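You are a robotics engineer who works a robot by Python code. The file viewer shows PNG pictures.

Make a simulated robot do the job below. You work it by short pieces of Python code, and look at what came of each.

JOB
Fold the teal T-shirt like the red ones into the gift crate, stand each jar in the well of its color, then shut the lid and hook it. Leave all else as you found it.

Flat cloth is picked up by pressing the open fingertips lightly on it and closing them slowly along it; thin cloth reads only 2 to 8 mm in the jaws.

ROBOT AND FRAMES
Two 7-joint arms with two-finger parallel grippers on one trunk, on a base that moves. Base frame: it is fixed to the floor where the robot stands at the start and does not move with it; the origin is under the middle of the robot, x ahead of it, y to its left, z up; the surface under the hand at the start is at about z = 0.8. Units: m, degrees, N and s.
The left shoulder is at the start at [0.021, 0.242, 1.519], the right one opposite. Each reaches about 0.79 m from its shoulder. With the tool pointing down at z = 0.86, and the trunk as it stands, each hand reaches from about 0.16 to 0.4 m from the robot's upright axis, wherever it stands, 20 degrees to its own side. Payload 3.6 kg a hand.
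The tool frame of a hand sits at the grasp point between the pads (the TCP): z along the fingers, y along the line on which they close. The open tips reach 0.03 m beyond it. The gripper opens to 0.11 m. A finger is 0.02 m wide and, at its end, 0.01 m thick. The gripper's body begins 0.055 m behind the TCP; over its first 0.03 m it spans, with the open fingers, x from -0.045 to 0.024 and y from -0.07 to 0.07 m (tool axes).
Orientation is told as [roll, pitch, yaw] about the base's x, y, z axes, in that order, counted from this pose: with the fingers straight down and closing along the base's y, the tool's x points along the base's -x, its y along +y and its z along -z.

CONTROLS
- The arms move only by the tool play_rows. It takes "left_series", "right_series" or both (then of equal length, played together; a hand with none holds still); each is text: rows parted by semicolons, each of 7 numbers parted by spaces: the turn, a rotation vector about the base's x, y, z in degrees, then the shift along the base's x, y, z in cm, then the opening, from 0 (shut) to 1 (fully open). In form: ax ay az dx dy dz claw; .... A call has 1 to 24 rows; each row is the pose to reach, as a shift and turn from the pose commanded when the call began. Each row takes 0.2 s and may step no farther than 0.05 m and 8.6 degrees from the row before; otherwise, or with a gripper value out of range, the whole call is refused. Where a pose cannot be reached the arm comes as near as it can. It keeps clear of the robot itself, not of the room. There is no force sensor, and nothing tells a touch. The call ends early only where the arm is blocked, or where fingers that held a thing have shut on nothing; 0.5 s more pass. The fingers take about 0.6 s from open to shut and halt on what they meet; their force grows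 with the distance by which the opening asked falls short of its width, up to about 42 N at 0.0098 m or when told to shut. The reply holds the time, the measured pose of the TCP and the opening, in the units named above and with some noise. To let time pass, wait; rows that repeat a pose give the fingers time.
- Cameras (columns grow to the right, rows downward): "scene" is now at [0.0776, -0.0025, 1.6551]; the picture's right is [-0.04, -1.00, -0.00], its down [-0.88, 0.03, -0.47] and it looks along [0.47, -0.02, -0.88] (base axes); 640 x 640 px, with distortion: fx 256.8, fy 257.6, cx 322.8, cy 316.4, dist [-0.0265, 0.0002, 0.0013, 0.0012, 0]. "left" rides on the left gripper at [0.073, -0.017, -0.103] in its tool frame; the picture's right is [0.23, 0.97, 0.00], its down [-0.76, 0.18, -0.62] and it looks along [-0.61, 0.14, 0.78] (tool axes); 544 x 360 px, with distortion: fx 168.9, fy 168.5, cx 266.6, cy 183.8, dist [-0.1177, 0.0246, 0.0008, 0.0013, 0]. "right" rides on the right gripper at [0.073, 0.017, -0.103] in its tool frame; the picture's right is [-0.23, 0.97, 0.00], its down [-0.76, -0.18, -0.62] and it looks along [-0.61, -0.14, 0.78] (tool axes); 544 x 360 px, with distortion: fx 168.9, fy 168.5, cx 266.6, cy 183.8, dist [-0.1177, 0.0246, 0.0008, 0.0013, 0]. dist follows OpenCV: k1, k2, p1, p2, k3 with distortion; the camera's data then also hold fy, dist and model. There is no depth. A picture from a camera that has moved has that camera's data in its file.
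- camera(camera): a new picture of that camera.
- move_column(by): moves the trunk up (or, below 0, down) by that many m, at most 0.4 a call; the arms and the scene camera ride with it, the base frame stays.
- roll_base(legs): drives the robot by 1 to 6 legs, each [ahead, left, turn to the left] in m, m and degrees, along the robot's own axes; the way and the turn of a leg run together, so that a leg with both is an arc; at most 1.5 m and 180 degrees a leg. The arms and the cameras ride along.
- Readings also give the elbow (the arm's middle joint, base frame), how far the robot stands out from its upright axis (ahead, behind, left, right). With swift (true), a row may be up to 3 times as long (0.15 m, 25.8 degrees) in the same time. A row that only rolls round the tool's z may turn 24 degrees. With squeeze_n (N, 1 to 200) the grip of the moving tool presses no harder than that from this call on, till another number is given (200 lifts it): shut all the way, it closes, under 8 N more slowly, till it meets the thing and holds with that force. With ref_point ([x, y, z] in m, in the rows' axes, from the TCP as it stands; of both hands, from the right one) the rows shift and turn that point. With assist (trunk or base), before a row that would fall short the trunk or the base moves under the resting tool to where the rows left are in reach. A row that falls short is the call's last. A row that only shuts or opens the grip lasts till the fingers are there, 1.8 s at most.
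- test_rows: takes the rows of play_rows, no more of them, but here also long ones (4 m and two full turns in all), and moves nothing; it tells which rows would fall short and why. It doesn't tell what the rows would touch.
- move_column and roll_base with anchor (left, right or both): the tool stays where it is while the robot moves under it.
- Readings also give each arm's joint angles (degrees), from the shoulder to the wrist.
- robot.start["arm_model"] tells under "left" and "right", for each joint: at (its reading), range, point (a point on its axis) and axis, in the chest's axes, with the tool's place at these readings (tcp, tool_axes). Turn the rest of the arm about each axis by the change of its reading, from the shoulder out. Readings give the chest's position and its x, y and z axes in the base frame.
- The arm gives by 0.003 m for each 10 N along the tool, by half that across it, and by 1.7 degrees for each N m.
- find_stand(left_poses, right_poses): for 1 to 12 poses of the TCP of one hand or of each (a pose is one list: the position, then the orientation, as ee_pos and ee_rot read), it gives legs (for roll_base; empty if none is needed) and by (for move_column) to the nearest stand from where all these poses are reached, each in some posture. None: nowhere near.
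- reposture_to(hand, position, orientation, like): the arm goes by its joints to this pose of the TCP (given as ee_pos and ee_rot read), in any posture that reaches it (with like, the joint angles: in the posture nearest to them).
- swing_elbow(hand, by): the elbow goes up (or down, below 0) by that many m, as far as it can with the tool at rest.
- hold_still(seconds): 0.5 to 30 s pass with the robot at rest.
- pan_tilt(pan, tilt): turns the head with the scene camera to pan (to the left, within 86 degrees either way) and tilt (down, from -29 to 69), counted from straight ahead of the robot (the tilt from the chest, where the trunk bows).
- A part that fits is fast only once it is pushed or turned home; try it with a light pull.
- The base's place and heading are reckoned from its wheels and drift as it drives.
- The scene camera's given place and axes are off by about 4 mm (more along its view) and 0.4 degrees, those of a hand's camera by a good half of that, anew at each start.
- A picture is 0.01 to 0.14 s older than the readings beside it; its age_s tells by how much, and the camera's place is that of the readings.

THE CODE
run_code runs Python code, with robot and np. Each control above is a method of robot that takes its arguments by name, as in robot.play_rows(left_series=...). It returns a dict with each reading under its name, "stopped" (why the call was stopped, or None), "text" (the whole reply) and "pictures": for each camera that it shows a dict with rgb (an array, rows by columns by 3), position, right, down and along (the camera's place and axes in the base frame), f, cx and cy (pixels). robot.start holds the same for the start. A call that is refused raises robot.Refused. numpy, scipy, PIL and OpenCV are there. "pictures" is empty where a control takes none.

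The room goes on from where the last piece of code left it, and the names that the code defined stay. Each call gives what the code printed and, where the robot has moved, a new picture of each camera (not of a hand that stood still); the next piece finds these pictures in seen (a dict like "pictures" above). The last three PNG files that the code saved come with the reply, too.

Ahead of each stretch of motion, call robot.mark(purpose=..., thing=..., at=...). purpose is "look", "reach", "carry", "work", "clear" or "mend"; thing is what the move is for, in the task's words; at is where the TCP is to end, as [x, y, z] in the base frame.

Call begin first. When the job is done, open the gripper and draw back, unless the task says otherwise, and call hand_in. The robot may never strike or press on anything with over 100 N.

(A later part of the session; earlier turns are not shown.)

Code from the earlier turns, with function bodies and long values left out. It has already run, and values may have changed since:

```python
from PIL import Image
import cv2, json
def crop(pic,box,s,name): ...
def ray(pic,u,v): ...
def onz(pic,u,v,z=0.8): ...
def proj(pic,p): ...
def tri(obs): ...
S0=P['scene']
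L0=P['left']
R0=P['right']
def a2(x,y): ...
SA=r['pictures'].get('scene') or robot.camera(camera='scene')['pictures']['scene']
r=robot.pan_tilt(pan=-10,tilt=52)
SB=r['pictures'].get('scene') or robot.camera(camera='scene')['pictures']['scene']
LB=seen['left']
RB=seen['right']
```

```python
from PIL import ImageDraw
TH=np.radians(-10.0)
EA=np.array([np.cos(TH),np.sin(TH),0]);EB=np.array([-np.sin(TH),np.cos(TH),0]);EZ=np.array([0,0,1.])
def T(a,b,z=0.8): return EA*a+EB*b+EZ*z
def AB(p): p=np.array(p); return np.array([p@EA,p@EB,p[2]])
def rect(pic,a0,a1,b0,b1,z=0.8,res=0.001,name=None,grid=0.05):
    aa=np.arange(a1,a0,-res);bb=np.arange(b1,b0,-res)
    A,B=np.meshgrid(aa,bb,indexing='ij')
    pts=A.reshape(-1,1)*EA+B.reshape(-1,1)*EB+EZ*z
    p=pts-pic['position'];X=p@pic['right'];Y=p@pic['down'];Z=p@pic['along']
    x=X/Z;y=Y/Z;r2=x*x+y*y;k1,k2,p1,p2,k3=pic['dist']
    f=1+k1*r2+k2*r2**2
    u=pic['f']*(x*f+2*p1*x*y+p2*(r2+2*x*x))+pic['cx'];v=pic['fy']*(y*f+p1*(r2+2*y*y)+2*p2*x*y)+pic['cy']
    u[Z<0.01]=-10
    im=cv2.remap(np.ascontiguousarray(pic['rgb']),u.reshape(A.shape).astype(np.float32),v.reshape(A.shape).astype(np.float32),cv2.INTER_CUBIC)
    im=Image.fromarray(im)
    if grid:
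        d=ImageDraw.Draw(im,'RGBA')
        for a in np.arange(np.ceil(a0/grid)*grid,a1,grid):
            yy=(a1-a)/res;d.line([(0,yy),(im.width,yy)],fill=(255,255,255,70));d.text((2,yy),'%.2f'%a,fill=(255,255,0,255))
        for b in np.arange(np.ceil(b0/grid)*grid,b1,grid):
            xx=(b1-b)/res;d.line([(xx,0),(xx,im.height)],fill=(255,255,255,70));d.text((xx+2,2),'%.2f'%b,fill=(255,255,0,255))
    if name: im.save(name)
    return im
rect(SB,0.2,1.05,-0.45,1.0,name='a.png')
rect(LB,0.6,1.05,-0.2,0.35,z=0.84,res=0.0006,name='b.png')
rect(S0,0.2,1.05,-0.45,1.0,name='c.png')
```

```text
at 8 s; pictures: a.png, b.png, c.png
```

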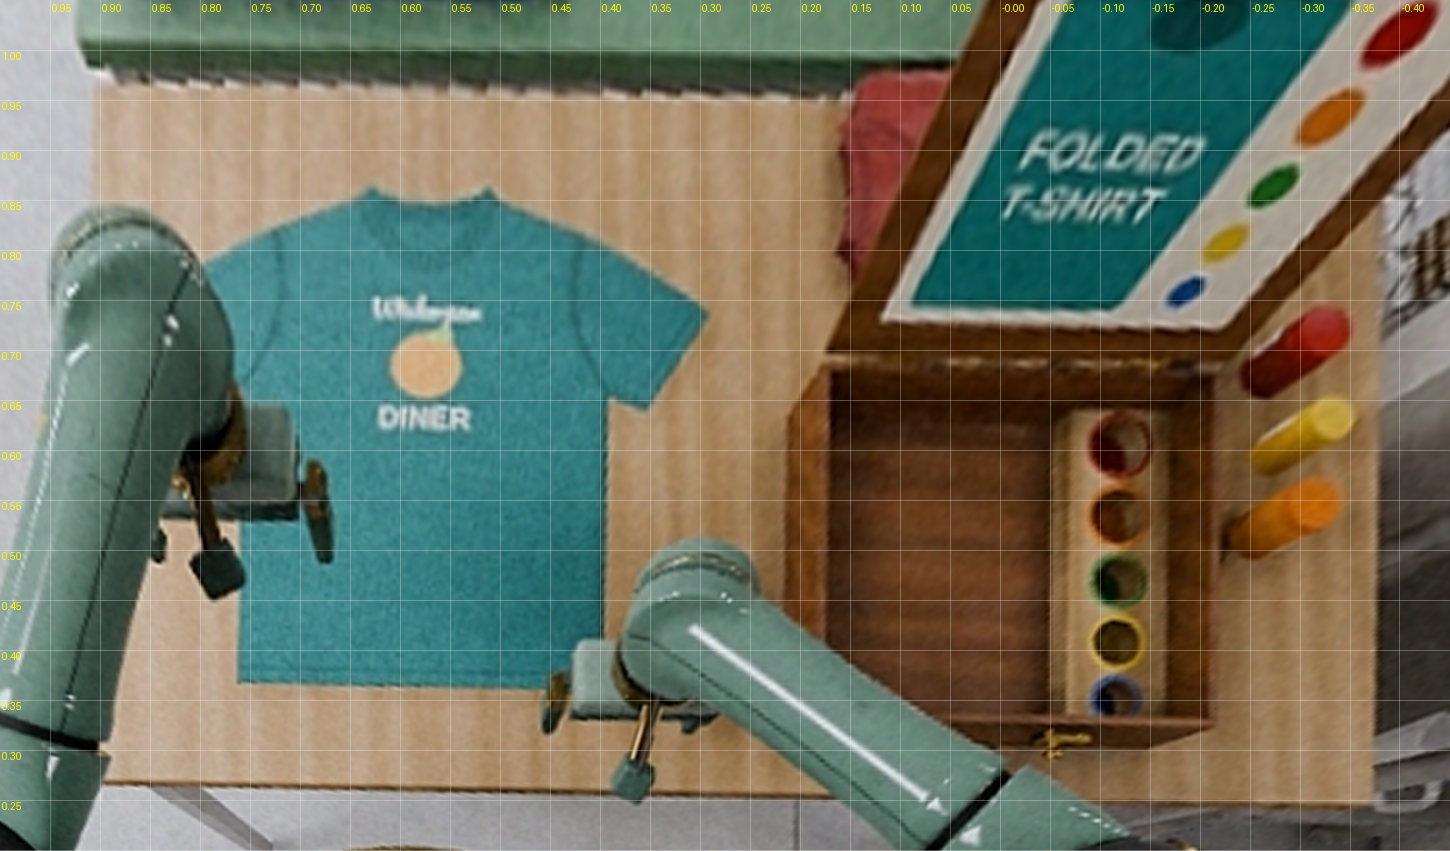

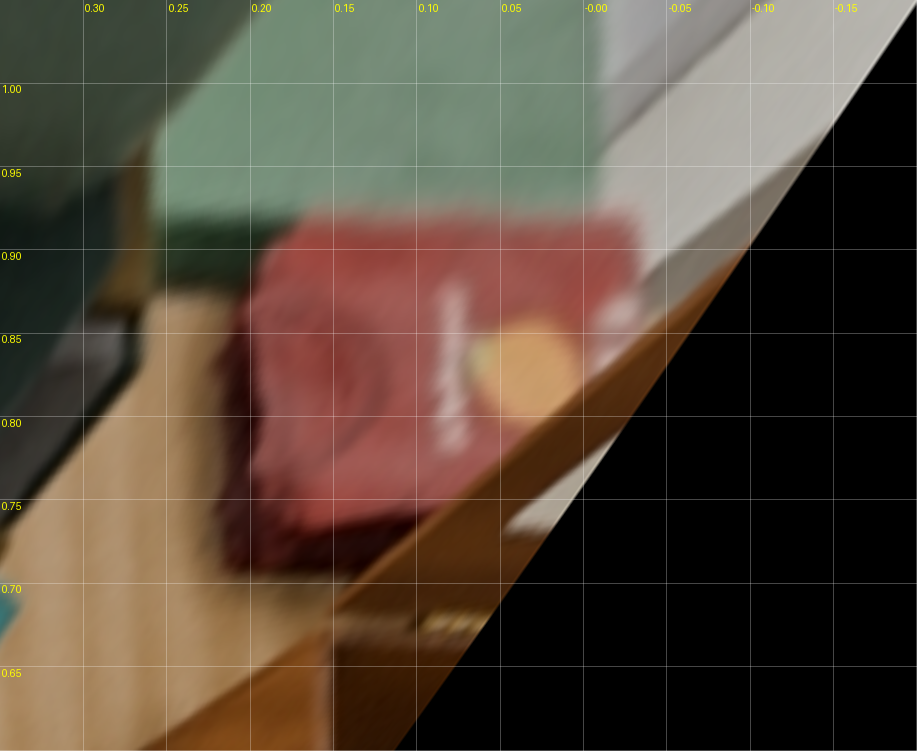

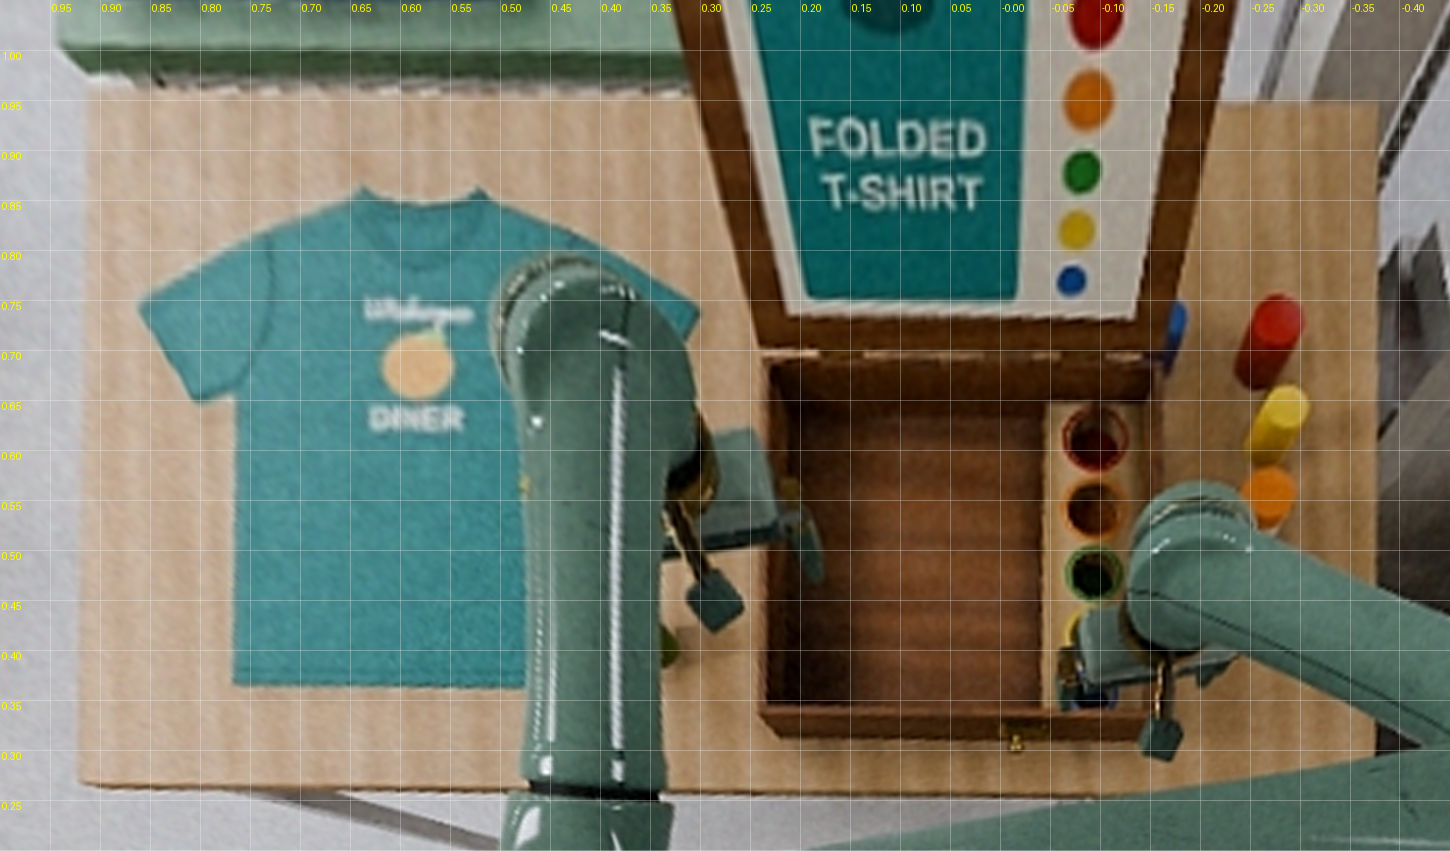

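```python
from scipy.spatial.transform import Rotation as Rot, Slerp
print('bin',AB(onz(SA,329,320,0)),AB(onz(SA,329,271,0.6)),AB(onz(SB,70,378,0)))
print('box',AB(onz(SA,232,330,0)))
print('leg',AB(onz(SA,305.5,458,0)),AB(onz(SB,257,481,0)))
def findcorner(pic,u,v,s=10,h=12,name='a.png'):
    crop(pic,(u-h,v-h,u+h,v+h),s,name)
print('hemR',tri([(RB,271.5,156.5),(LB,112,58)]),'hemL',tri([(RB,500,117),(LB,296,98)]))
print('hemR',tri([(L0,867/2.5-.5,351/2.5-.5),(LB,112,58)]))
R0m=np.diag([-1.,1,-1])
state={}
def upd(r,sync=()):
    for k,v in r.items():
        if k not in('pictures','text'): state[k]=v
    for h in sync:
        cmd[h]=[np.array(state[h+'_ee_pos'],float),Rot.from_euler('xyz',state[h+'_ee_rot'],degrees=True),cmd[h][2]]
    return r
cmd={'left':[None,None,1.0],'right':[None,None,1.0]}
upd(robot.camera(camera='scene'))
print(state.keys())
```

```text
bin [1.1029 2.172  0.    ] [1.0933 2.1708 0.6   ] [ 1.1443  2.2004 -0.    ]
box [0.0821 2.4493 0.    ]
leg [0.2967 0.8771 0.    ] [0.2943 0.8946 0.    ]
hemR (array([0.4272, 0.3185, 0.784 ]), [0.0010028235086127016, 0.0010028235086126812]) hemL (array([0.4978, 0.6865, 0.7899]), [0.00017114593308878242, 0.00017114593308877778])
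hemR (array([0.4283, 0.3319, 0.8023]), [0.0003194852393838055, 0.00031948523938387616])
dict_keys(['stopped', 'taken'])
at 8 s; pictures: none, as the robot has not moved
```

```python
def Rtab(yaw=0,pitch=0,roll=0):
    # orientation told in table axes
    return Rot.from_euler('z',TH)*Rot.from_euler('xyz',[roll,pitch,yaw],degrees=True)
def show(r=None):
    s=state
    for h in('left','right'):
        R=Rot.from_euler('z',-TH)*Rot.from_euler('xyz',s[h+'_ee_rot'],degrees=True)
        print(h,'abz',AB(s[h+'_ee_pos']),'rot',np.round(R.as_euler('xyz',degrees=True),1),'w',s[h+'_width'],'elbow',AB(s[h+'_elbow']),'q',s[h+'_joint angles'])
    x,y,hd=s['robot x, y, heading']
    print('t',s['t'],'base',AB([x,y,0])[:2],round(hd+10,1),'chest',AB(s['chest position']),'chest z axis',s['chest axes'][2],'out',s['stands out'],'travel',s['trunk travel left (down, up)'],'stopped',s['stopped'])
def mkrows(h,poses):
    p0,R0_,_=cmd[h];out=[]
    for p,R,g in poses:
        rv=(R*R0_.inv()).as_rotvec(degrees=True);d=(np.array(p)-p0)*100
        out.append('%.3f %.3f %.3f %.3f %.3f %.3f %.4f'%(*rv,*d,min(1,max(0,g))))
    return '; '.join(out)
def play(left=None,right=None,test=False,quiet=False,**kw):
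    a={}
    if left is not None:a['left_series']=mkrows('left',left)
    if right is not None:a['right_series']=mkrows('right',right)
    if test:
        r=robot.test_rows(**a);print(r['text']);return r
    r=robot.play_rows(**a,**kw);upd(r)
    for h,s in(('left',left),('right',right)):
        if s is not None:
            cmd[h]=[np.array(s[-1][0],float),s[-1][1],s[-1][2]]
    if r['stopped']:
        print('STOPPED',r['text'])
        upd(r,[h for h,s in(('left',left),('right',right)) if s is not None])
    if not quiet: show()
    return r
def path(h,wps,start=None):
    # wps: (pos,rot,grip,nrows); straight pieces, None keeps the value
    p,R,g=start if start is not None else cmd[h];out=[]
    for q,Q,k,n in wps:
        q=p if q is None else np.array(q,float);Q=R if Q is None else Q;k=g if k is None else k
        dv=(Q*R.inv()).as_rotvec()
        for i in range(1,n+1):
            t=i/n;out.append((p+(q-p)*t,Rot.from_rotvec(dv*t)*R,g+(k-g)*t))
        p,R,g=q,Q,k
    return out
upd(r,('left','right'));show()
robot.mark(purpose="reach",thing="teal T-shirt",at=list(T(0.73,0.76,1.06)))
r=robot.roll_base(legs=[[0,0.35,0],[0,0.44,-89.7],[0.045,0.32,0]])
upd(r,('left','right'));show()
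```

```text
left abz [0.3887 0.7023 1.0621] rot [ 0.5  0.2 -0.4] w 0.1101 elbow [0.1187 0.8007 1.222 ] q [13.7, -1.1, -19.8, 88.8, 48.8, -128.0, 65.9]
right abz [0.2956 0.3979 0.9397] rot [-0.2  0.3 -0.8] w 0.1101 elbow [0.0976 0.2174 1.239 ] q [13.4, 26.1, -54.1, 84.7, 52.6, -87.1, 71.4]
t 8.3 base [-0.0018  0.5777] -0.3 chest [-0.0014  0.5761  1.5182] chest z axis [0.0043, -0.0008, 1.0] out [0.45, 0.28, 0.3, 0.44] travel [-0.632, 0.131] stopped None
left abz [0.7129 0.7518 1.062 ] rot [  0.5   0.2 -92.2] w 0.1101 elbow [0.8184 1.0184 1.2218] q [13.7, -1.1, -19.8, 88.8, 48.8, -128.0, 65.9]
right abz [0.4112 0.854  0.9398] rot [ -0.2   0.3 -92.5] w 0.1101 elbow [0.236  1.0569 1.2391] q [13.4, 26.1, -54.1, 84.7, 52.6, -87.1, 71.4]
t 17.2 base [0.5983 1.1458] -92.2 chest [0.5986 1.1452 1.5183] chest z axis [-0.0003, -0.0046, 1.0] out [0.45, 0.29, 0.3, 0.43] travel [-0.632, 0.131] stopped None
at 17 s; pictures: scene, right, left
```

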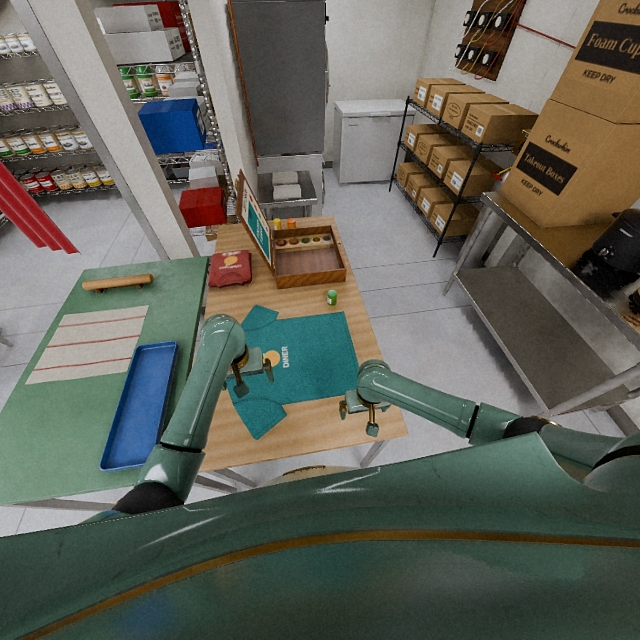

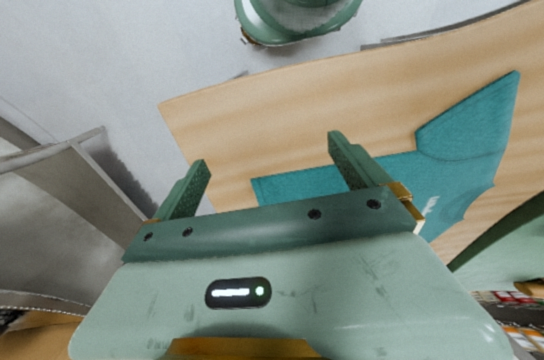

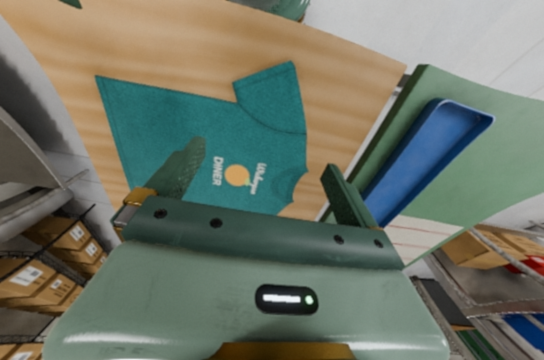

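```python
SC,LC,RC=seen['scene'],seen['left'],seen['right']
crop(SC,(195,235,275,300),14,'a.png')
rect(SC,0.2,1.05,-0.45,1.0,name='b.png',z=0.795)
i1=rect(LC,0.25,1.0,0.25,0.95,z=0.795);i2=rect(RC,0.25,1.0,0.25,0.95,z=0.795)
Image.fromarray(np.hstack([np.array(i1),np.array(i2)])).save('c.png')
```

```text
at 17 s; pictures: a.png, b.png, c.png
```

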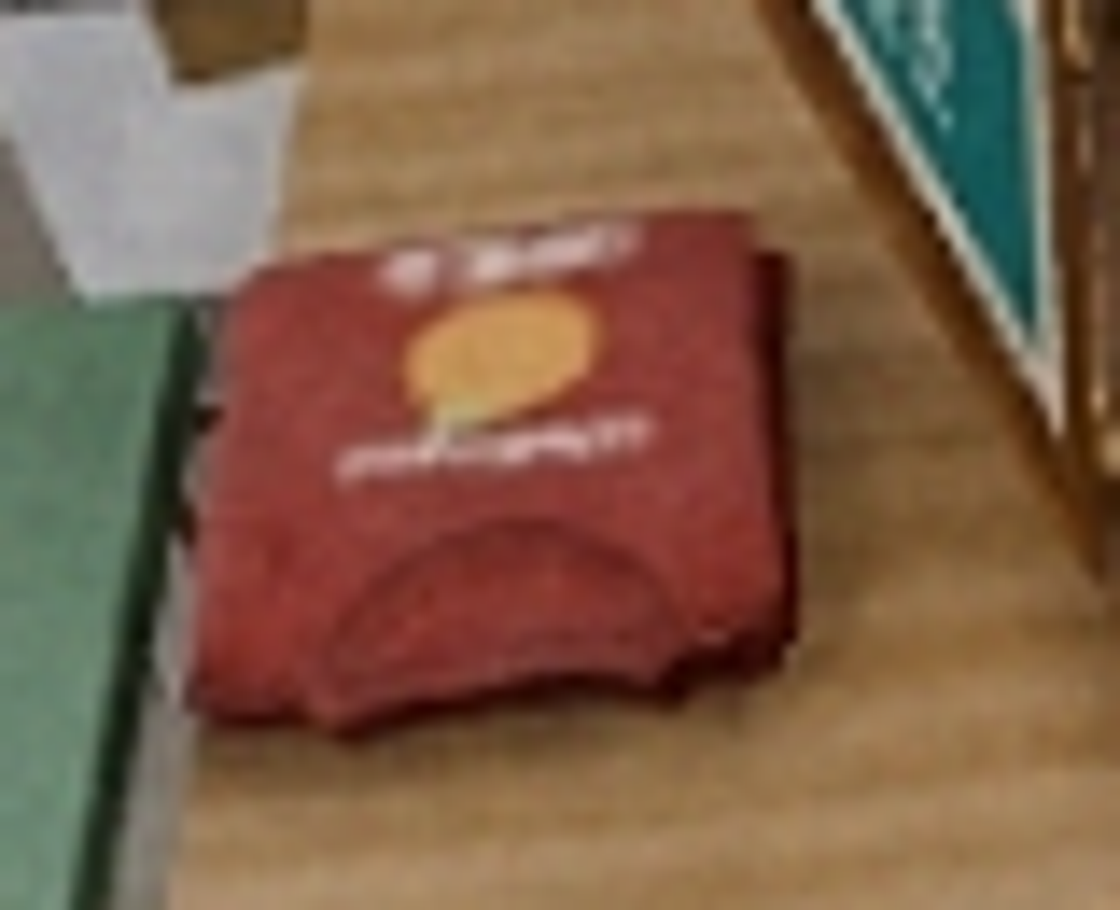

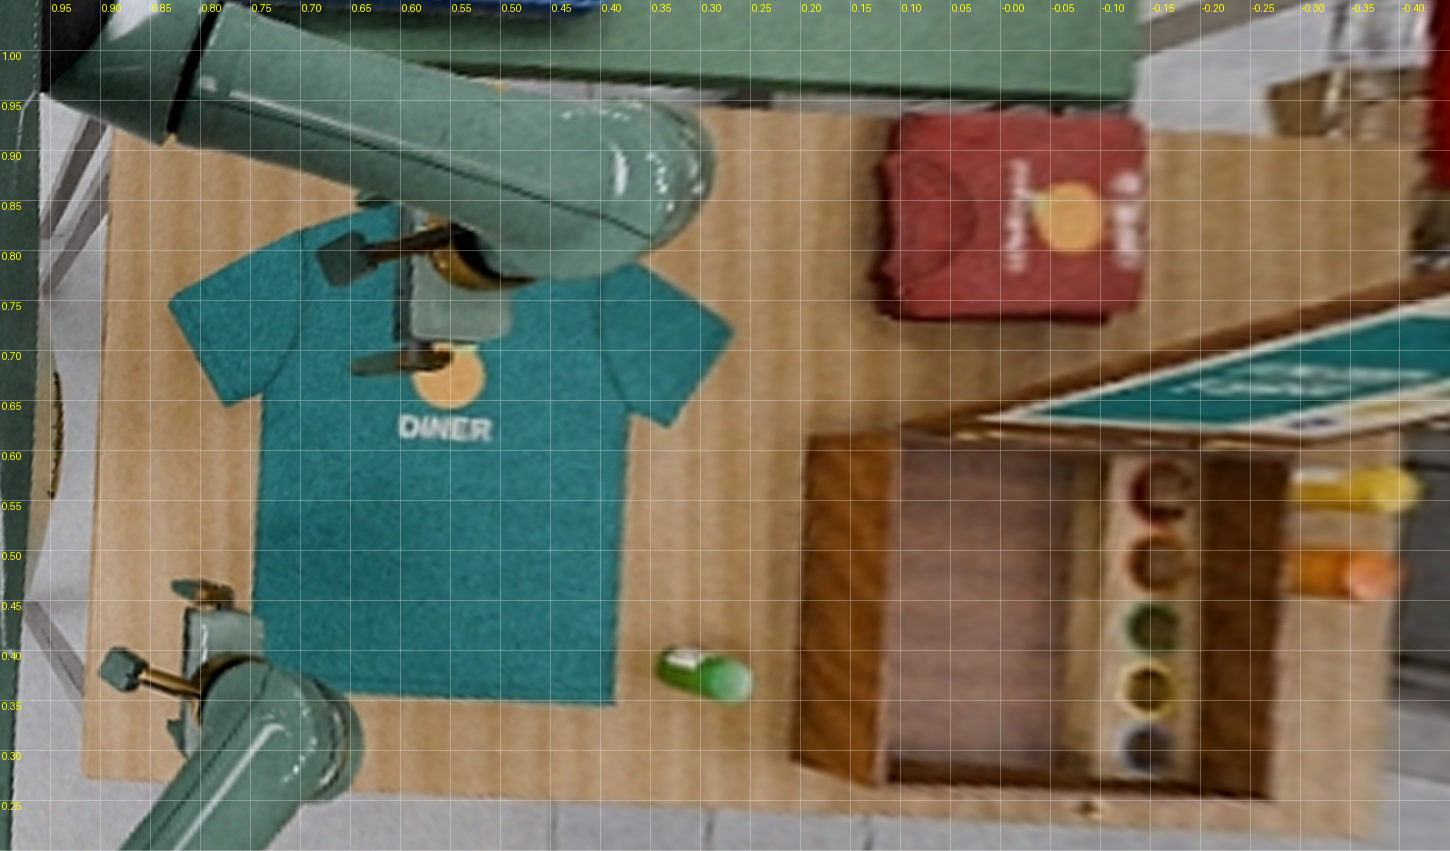

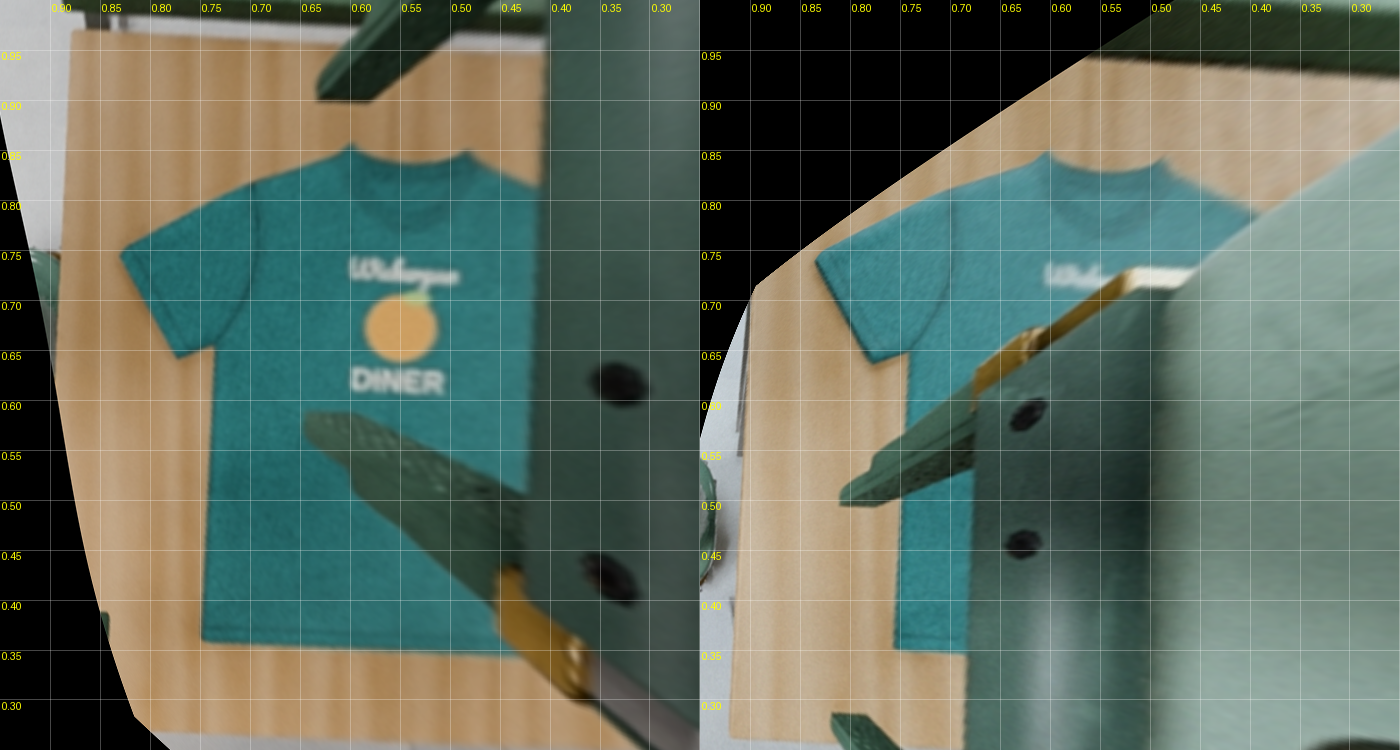

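```python
hem_mid=T(0.352,0.568,0)
def setframe(thdeg,pworld,a,b):
    global TH,EA,EB,O
    TH=np.radians(thdeg);EA=np.array([np.cos(TH),np.sin(TH),0]);EB=np.array([-np.sin(TH),np.cos(TH),0])
    O=np.array([pworld[0],pworld[1],0])-EA*a-EB*b
setframe(-12.5,hem_mid,0.365,0.583)
def T(a,b,z=0.8): return O+EA*a+EB*b+EZ*z
def AB(p): p=np.array(p)-O; return np.array([p@EA,p@EB,p[2]])
def rect(pic,a0,a1,b0,b1,z=0.8,res=0.001,name=None,grid=0.05):
    aa=np.arange(a1,a0,-res);bb=np.arange(b1,b0,-res)
    A,B=np.meshgrid(aa,bb,indexing='ij')
    pts=O+A.reshape(-1,1)*EA+B.reshape(-1,1)*EB+EZ*z
    p=pts-pic['position'];X=p@pic['right'];Y=p@pic['down'];Z=p@pic['along']
    x=X/Z;y=Y/Z;r2=x*x+y*y;k1,k2,p1,p2,k3=pic['dist']
    f=1+k1*r2+k2*r2**2
    u=pic['f']*(x*f+2*p1*x*y+p2*(r2+2*x*x))+pic['cx'];v=pic['fy']*(y*f+p1*(r2+2*y*y)+2*p2*x*y)+pic['cy']
    u[Z<0.01]=-10
    im=cv2.remap(np.ascontiguousarray(pic['rgb']),u.reshape(A.shape).astype(np.float32),v.reshape(A.shape).astype(np.float32),cv2.INTER_CUBIC)
    im=Image.fromarray(im)
    if grid:
        d=ImageDraw.Draw(im,'RGBA')
        for a in np.arange(np.ceil(a0/grid)*grid,a1,grid):
            yy=(a1-a)/res;d.line([(0,yy),(im.width,yy)],fill=(255,255,255,70));d.text((2,yy),'%.2f'%a,fill=(255,255,0,255))
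        for b in np.arange(np.ceil(b0/grid)*grid,b1,grid):
            xx=(b1-b)/res;d.line([(xx,0),(xx,im.height)],fill=(255,255,255,70));d.text((xx+2,2),'%.2f'%b,fill=(255,255,0,255))
    if name: im.save(name)
    return im
def hcat(ims,name):
    H=max(i.height for i in ims);W=sum(i.width for i in ims);o=Image.new('RGB',(W,H));x=0
    for i in ims:o.paste(i,(x,0));x+=i.width
    o.save(name)
def show(r=None):
    s=state
    for h in('left','right'):
        R=Rot.from_euler('z',-TH)*Rot.from_euler('xyz',s[h+'_ee_rot'],degrees=True)
        print(h,'abz',AB(s[h+'_ee_pos']),'rot',np.round(R.as_euler('xyz',degrees=True),1),'w',s[h+'_width'],'elbow',AB(s[h+'_elbow']),'q',s[h+'_joint angles'])
    x,y,hd=s['robot x, y, heading']
    print('t',s['t'],'base',AB([x,y,0])[:2],round(hd-np.degrees(TH),1),'chest',AB(s['chest position']),'chest z axis',s['chest axes'][2],'out',s['stands out'],'travel',s['trunk travel left (down, up)'],'stopped',s['stopped'])
show()
hcat([rect(LC,0.25,1.0,0.25,0.95,z=0.797),rect(SC,0.25,1.0,0.25,0.95,z=0.797)],'a.png')
RL=Rtab(180);RR=Rtab(0)
def ease(n): t=np.arange(1,n+1)/n; return t*t*(3-2*t)*0.5+t*0.5
def glide(h,q,Q,k,n,start=None,bow=None):
    p,R,g=start if start is not None else cmd[h]
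    q=p if q is None else np.array(q,float);Q=R if Q is None else Q;k=g if k is None else k
    dv=(Q*R.inv()).as_rotvec()
    return [(p+(q-p)*t+(0 if bow is None else np.array(bow)*np.sin(np.pi*t)),Rot.from_rotvec(dv*t)*R,g+(k-g)*t) for t in ease(n)]
l=glide('left',T(0.805,0.678,1.06),RL,0.5,14);rr=glide('right',T(0.395,0.678,1.06),RR,0.5,14)
play(l,rr,test=True)
def pose(p,R): return list(map(float,p))+list(map(float,R.as_euler('xyz',degrees=True)))
for b in (0.678,0.62,0.58):
    print(b,robot.find_stand(left_poses=[pose(T(0.805,b,0.825),RL),pose(T(0.805,0.70,1.03),RL)],right_poses=[pose(T(0.395,b,0.825),RR),pose(T(0.395,0.70,1.03),RR)])['text'])
```

```text
left abz [0.7175 0.7824 1.062 ] rot [  0.5   0.2 -89.7] w 0.1101 elbow [0.8113 1.0533 1.2218] q [13.7, -1.1, -19.8, 88.8, 48.8, -128.0, 65.9]
right abz [0.4116 0.8713 0.9398] rot [ -0.2   0.3 -90. ] w 0.1101 elbow [0.2278 1.0664 1.2391] q [13.4, 26.1, -54.1, 84.7, 52.6, -87.1, 71.4]
t 17.2 base [0.5859 1.171 ] -89.7 chest [0.5862 1.1704 1.5183] chest z axis [-0.0003, -0.0046, 1.0] out [0.45, 0.29, 0.3, 0.43] travel [-0.632, 0.131] stopped None
every row is in reach
0.678 legs: []
by: -0.3
0.62 legs: []
by: -0.4
0.58 legs: []
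by: -0.5
at 17 s; pictures: scene, a.png
```

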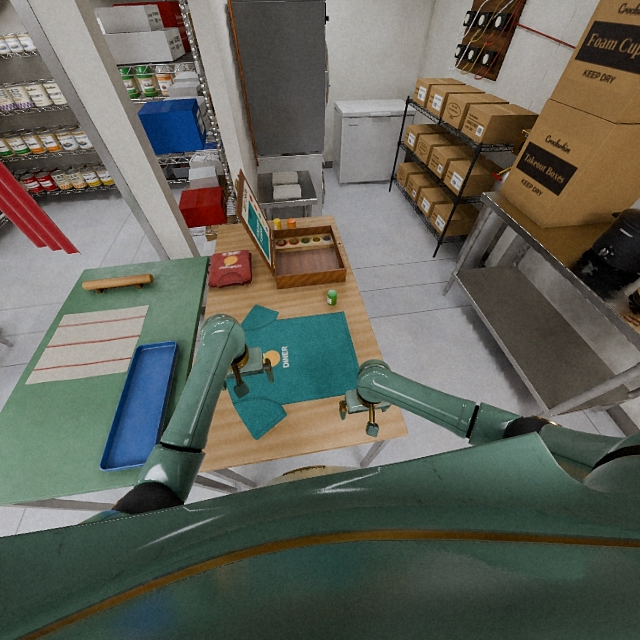

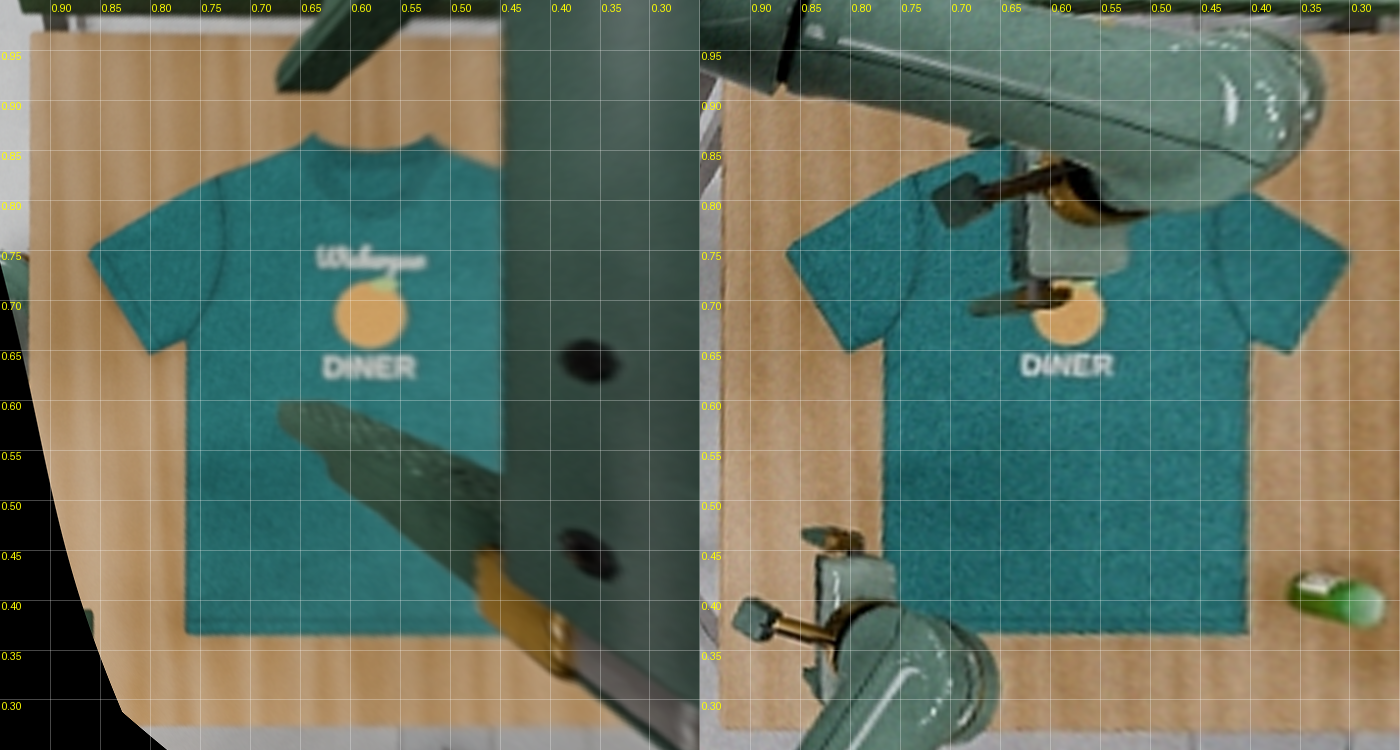

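```python
robot.mark(purpose="reach",thing="teal T-shirt",at=list(T(0.815,0.678,0.83)))
l=glide('left',T(0.815,0.678,1.06),RL,0.5,14);rr=glide('right',T(0.392,0.678,1.06),RR,0.5,14)
r=play(l,rr)
H1=r['pictures']
print(H1.keys())
r=upd(robot.move_column(by=-0.16),('left','right'));show()
```

```text
left abz [0.8142 0.6782 1.0603] rot [   0.2    0.  -179.9] w 0.054 elbow [0.898  0.954  1.2869] q [36.3, 16.0, -33.9, 62.3, 64.4, -106.1, -36.3]
right abz [0.3907 0.6782 1.0603] rot [-0.1 -0.2 -0.1] w 0.054 elbow [0.2551 0.9251 1.3191] q [45.7, 21.3, -58.9, 62.3, 77.9, -95.8, -27.6]
t 20.7 base [0.5859 1.171 ] -89.7 chest [0.5849 1.1709 1.5183] chest z axis [-0.001, -0.0041, 1.0] out [0.55, 0.29, 0.38, 0.41] travel [-0.632, 0.131] stopped None
dict_keys([])
left abz [0.8143 0.6781 0.9006] rot [   0.3   -0.  -179.8] w 0.054 elbow [0.908 0.951 1.122] q [36.3, 17.9, -35.0, 66.8, 66.2, -107.5, -33.5]
right abz [0.3916 0.678  0.9004] rot [-0.1 -0.2 -0.2] w 0.054 elbow [0.2524 0.9277 1.1439] q [43.3, 21.4, -52.9, 66.7, 75.0, -100.2, -25.8]
t 23.3 base [0.5859 1.171 ] -89.7 chest [0.5854 1.1588 1.3588] chest z axis [-0.0079, -0.0368, 0.9993] out [0.55, 0.29, 0.4, 0.41] travel [-0.472, 0.291] stopped None
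at 23 s; pictures: scene, right, left
```

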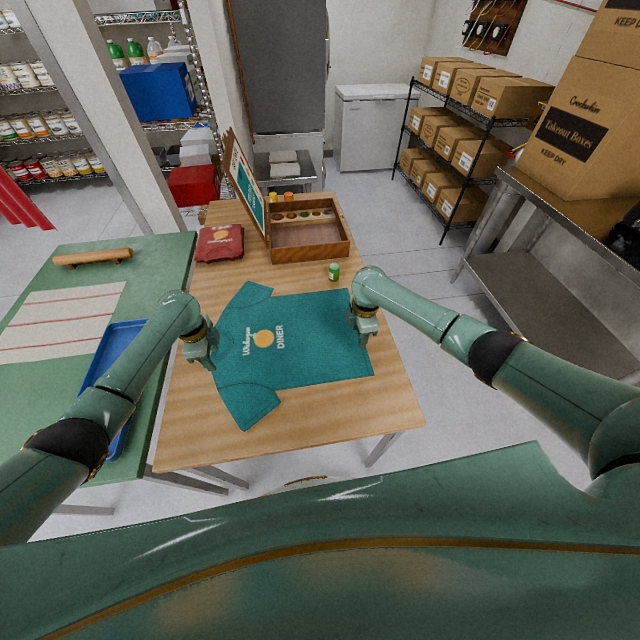

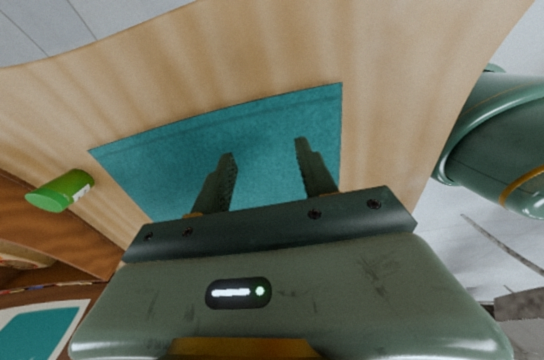

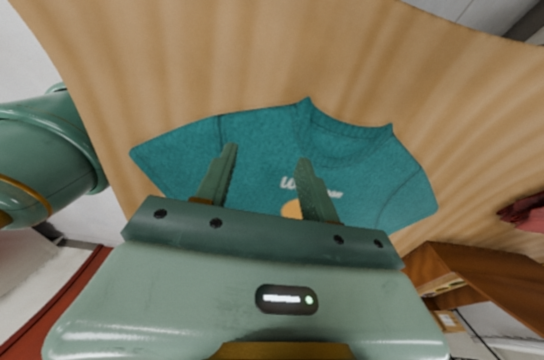

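```python
SD,LD,RD=seen['scene'],seen['left'],seen['right']
r=upd(robot.move_column(by=-0.21,anchor='both'));show()
hcat([rect(LD,0.6,0.95,0.25,0.95,z=0.797),rect(RD,0.25,0.6,0.25,0.95,z=0.797)],'a.png')
```

```text
left abz [0.8146 0.6781 0.9007] rot [  0.    0.1 179.8] w 0.054 elbow [0.998  0.8778 0.9912] q [59.4, 36.6, -44.0, 104.5, 122.4, -149.4, 19.3]
right abz [0.3916 0.6783 0.9005] rot [ 0.  -0.2 -0.2] w 0.054 elbow [0.174  0.8557 1.0181] q [67.5, 37.6, -56.4, 104.6, 118.2, -135.7, 17.2]
t 26.9 base [0.5859 1.171 ] -89.7 chest [0.5857 1.1066 1.1506] chest z axis [-0.0384, -0.1782, 0.9832] out [0.55, 0.29, 0.49, 0.49] travel [-0.262, 0.501] stopped None
at 27 s; pictures: scene, a.png
```

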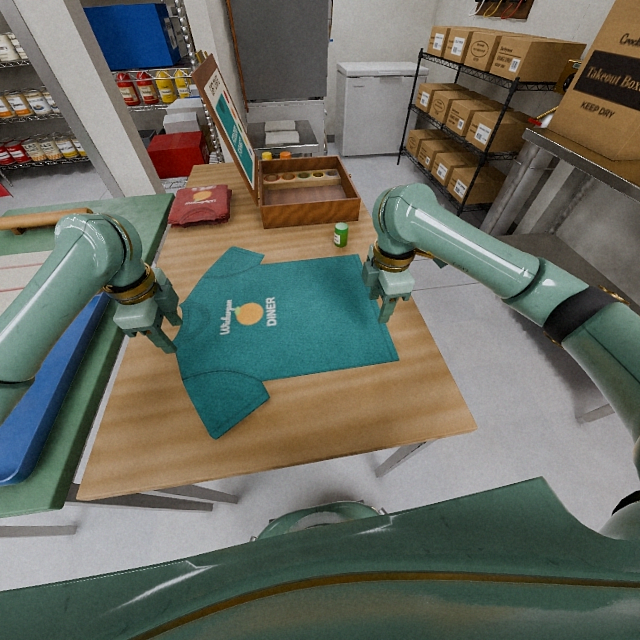

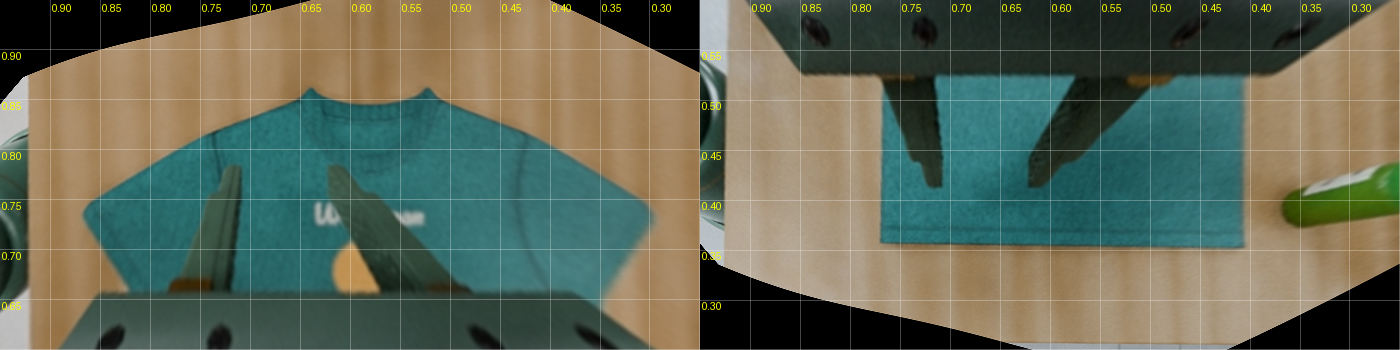

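```python
SE=seen['scene']
l=glide('left',T(0.815,0.678,0.832),RL,0.5,4)+path('left',[(T(0.815,0.678,0.827),None,None,2)],start=(T(0.815,0.678,0.832),RL,0.5))
rr=glide('right',T(0.387,0.679,0.832),RR,0.5,4)+path('right',[(T(0.387,0.679,0.827),None,None,2)],start=(T(0.387,0.679,0.832),RR,0.5))
r=play(l,rr)
def cams(*cs):
    return [robot.camera(camera=c)['pictures'][c] for c in cs]
L,R=cams('left','right')
hcat([Image.fromarray(x['rgb']).crop((180,80,380,240)).resize((700,560),Image.BICUBIC) for x in (L,R)],'a.png')
```

```text
left abz [0.8147 0.6777 0.831 ] rot [  0.1   0.  179.8] w 0.054 elbow [0.9877 0.9002 0.954 ] q [50.6, 34.3, -42.6, 100.3, 103.1, -136.3, 3.6]
right abz [0.3869 0.6789 0.8303] rot [0.1 0.2 0.4] w 0.054 elbow [0.1845 0.8787 0.9722] q [56.6, 35.1, -52.6, 100.6, 103.2, -129.4, 6.4]
t 28.3 base [0.5859 1.171 ] -89.7 chest [0.5854 1.1072 1.1493] chest z axis [-0.0385, -0.1784, 0.9832] out [0.55, 0.29, 0.48, 0.48] travel [-0.262, 0.501] stopped None
at 28 s; pictures: scene, right, left, a.png
```

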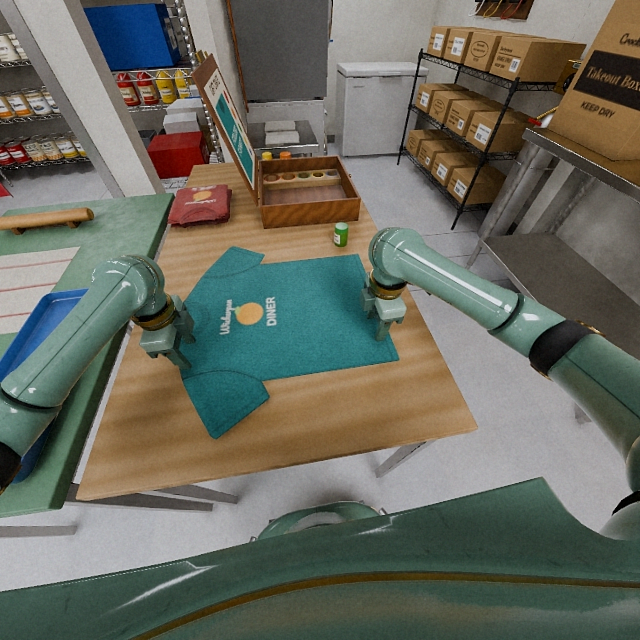

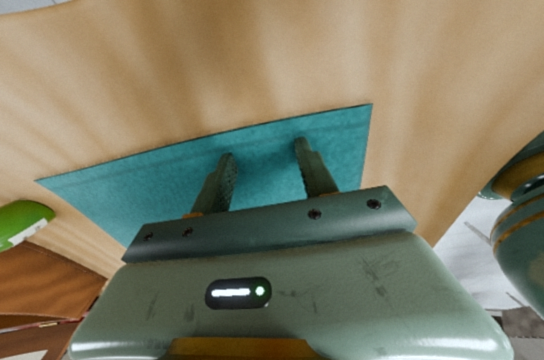

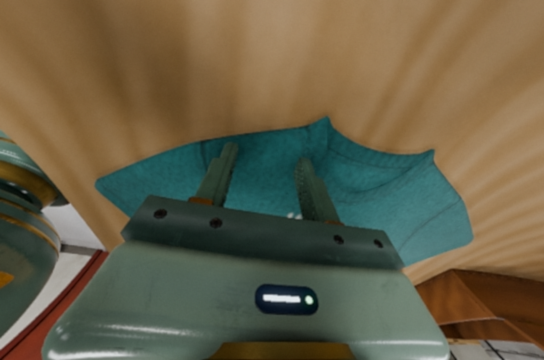

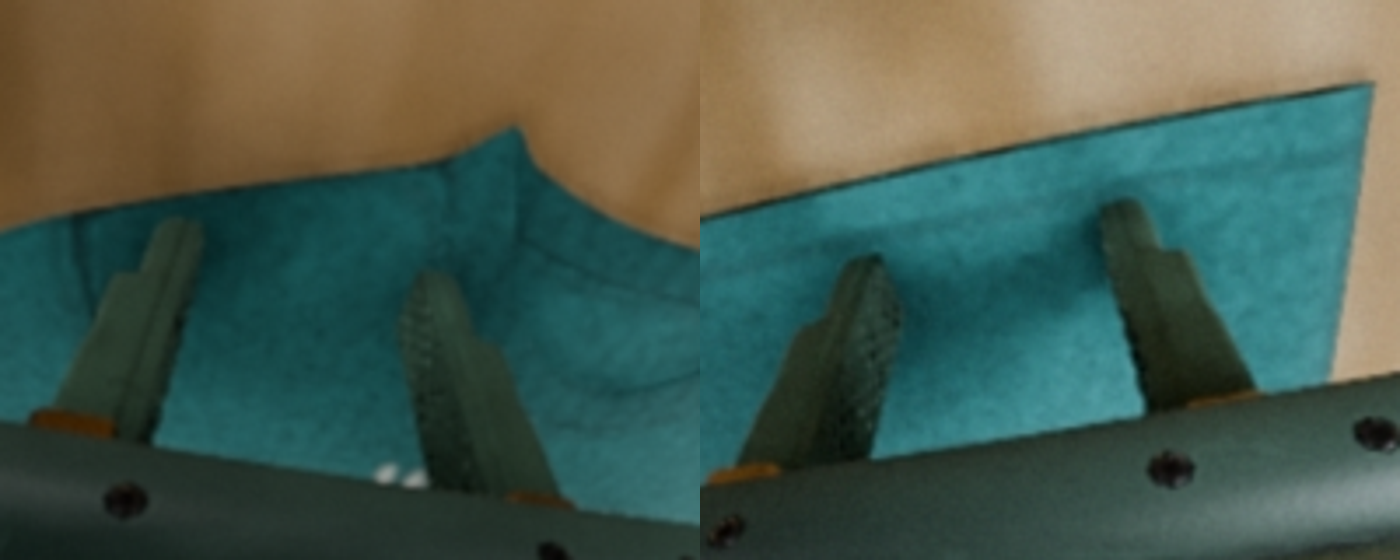

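```python
robot.mark(purpose="work",thing="teal T-shirt",at=list(T(0.815,0.678,1.02)))
l=path('left',[(T(0.815,0.678,0.8282),None,0.45,1),(None,None,0.0,10),(None,None,0.0,2),(T(0.815,0.678,0.86),None,0,3)])
rr=path('right',[(T(0.387,0.679,0.8277),None,0.45,1),(None,None,0.0,10),(None,None,0.0,2),(T(0.387,0.679,0.86),None,0,3)])
r=play(l,rr)
S,L,R=cams('scene','left','right')
hcat([Image.fromarray(x['rgb']).crop((180,80,380,240)).resize((700,560),Image.BICUBIC) for x in (L,R)],'a.png')
crop(S,(130,210,470,470),4,'b.png')
```

```text
left abz [0.815  0.678  0.8598] rot [ -0.2  -0.3 179.9] w 0.0036 elbow [0.9975 0.8899 0.9709] q [55.1, 36.3, -44.4, 102.6, 111.3, -140.1, 9.6]
right abz [0.3864 0.6789 0.8599] rot [0.2 0.  0.4] w 0.0039 elbow [0.1783 0.87   0.9881] q [60.7, 36.5, -53.5, 103.0, 110.2, -133.2, 11.3]
t 47.3 base [0.5859 1.171 ] -89.7 chest [0.5855 1.1058 1.1483] chest z axis [-0.0389, -0.1803, 0.9828] out [0.55, 0.29, 0.49, 0.48] travel [-0.262, 0.501] stopped None
at 48 s; pictures: scene, right, left, a.png, b.png
```

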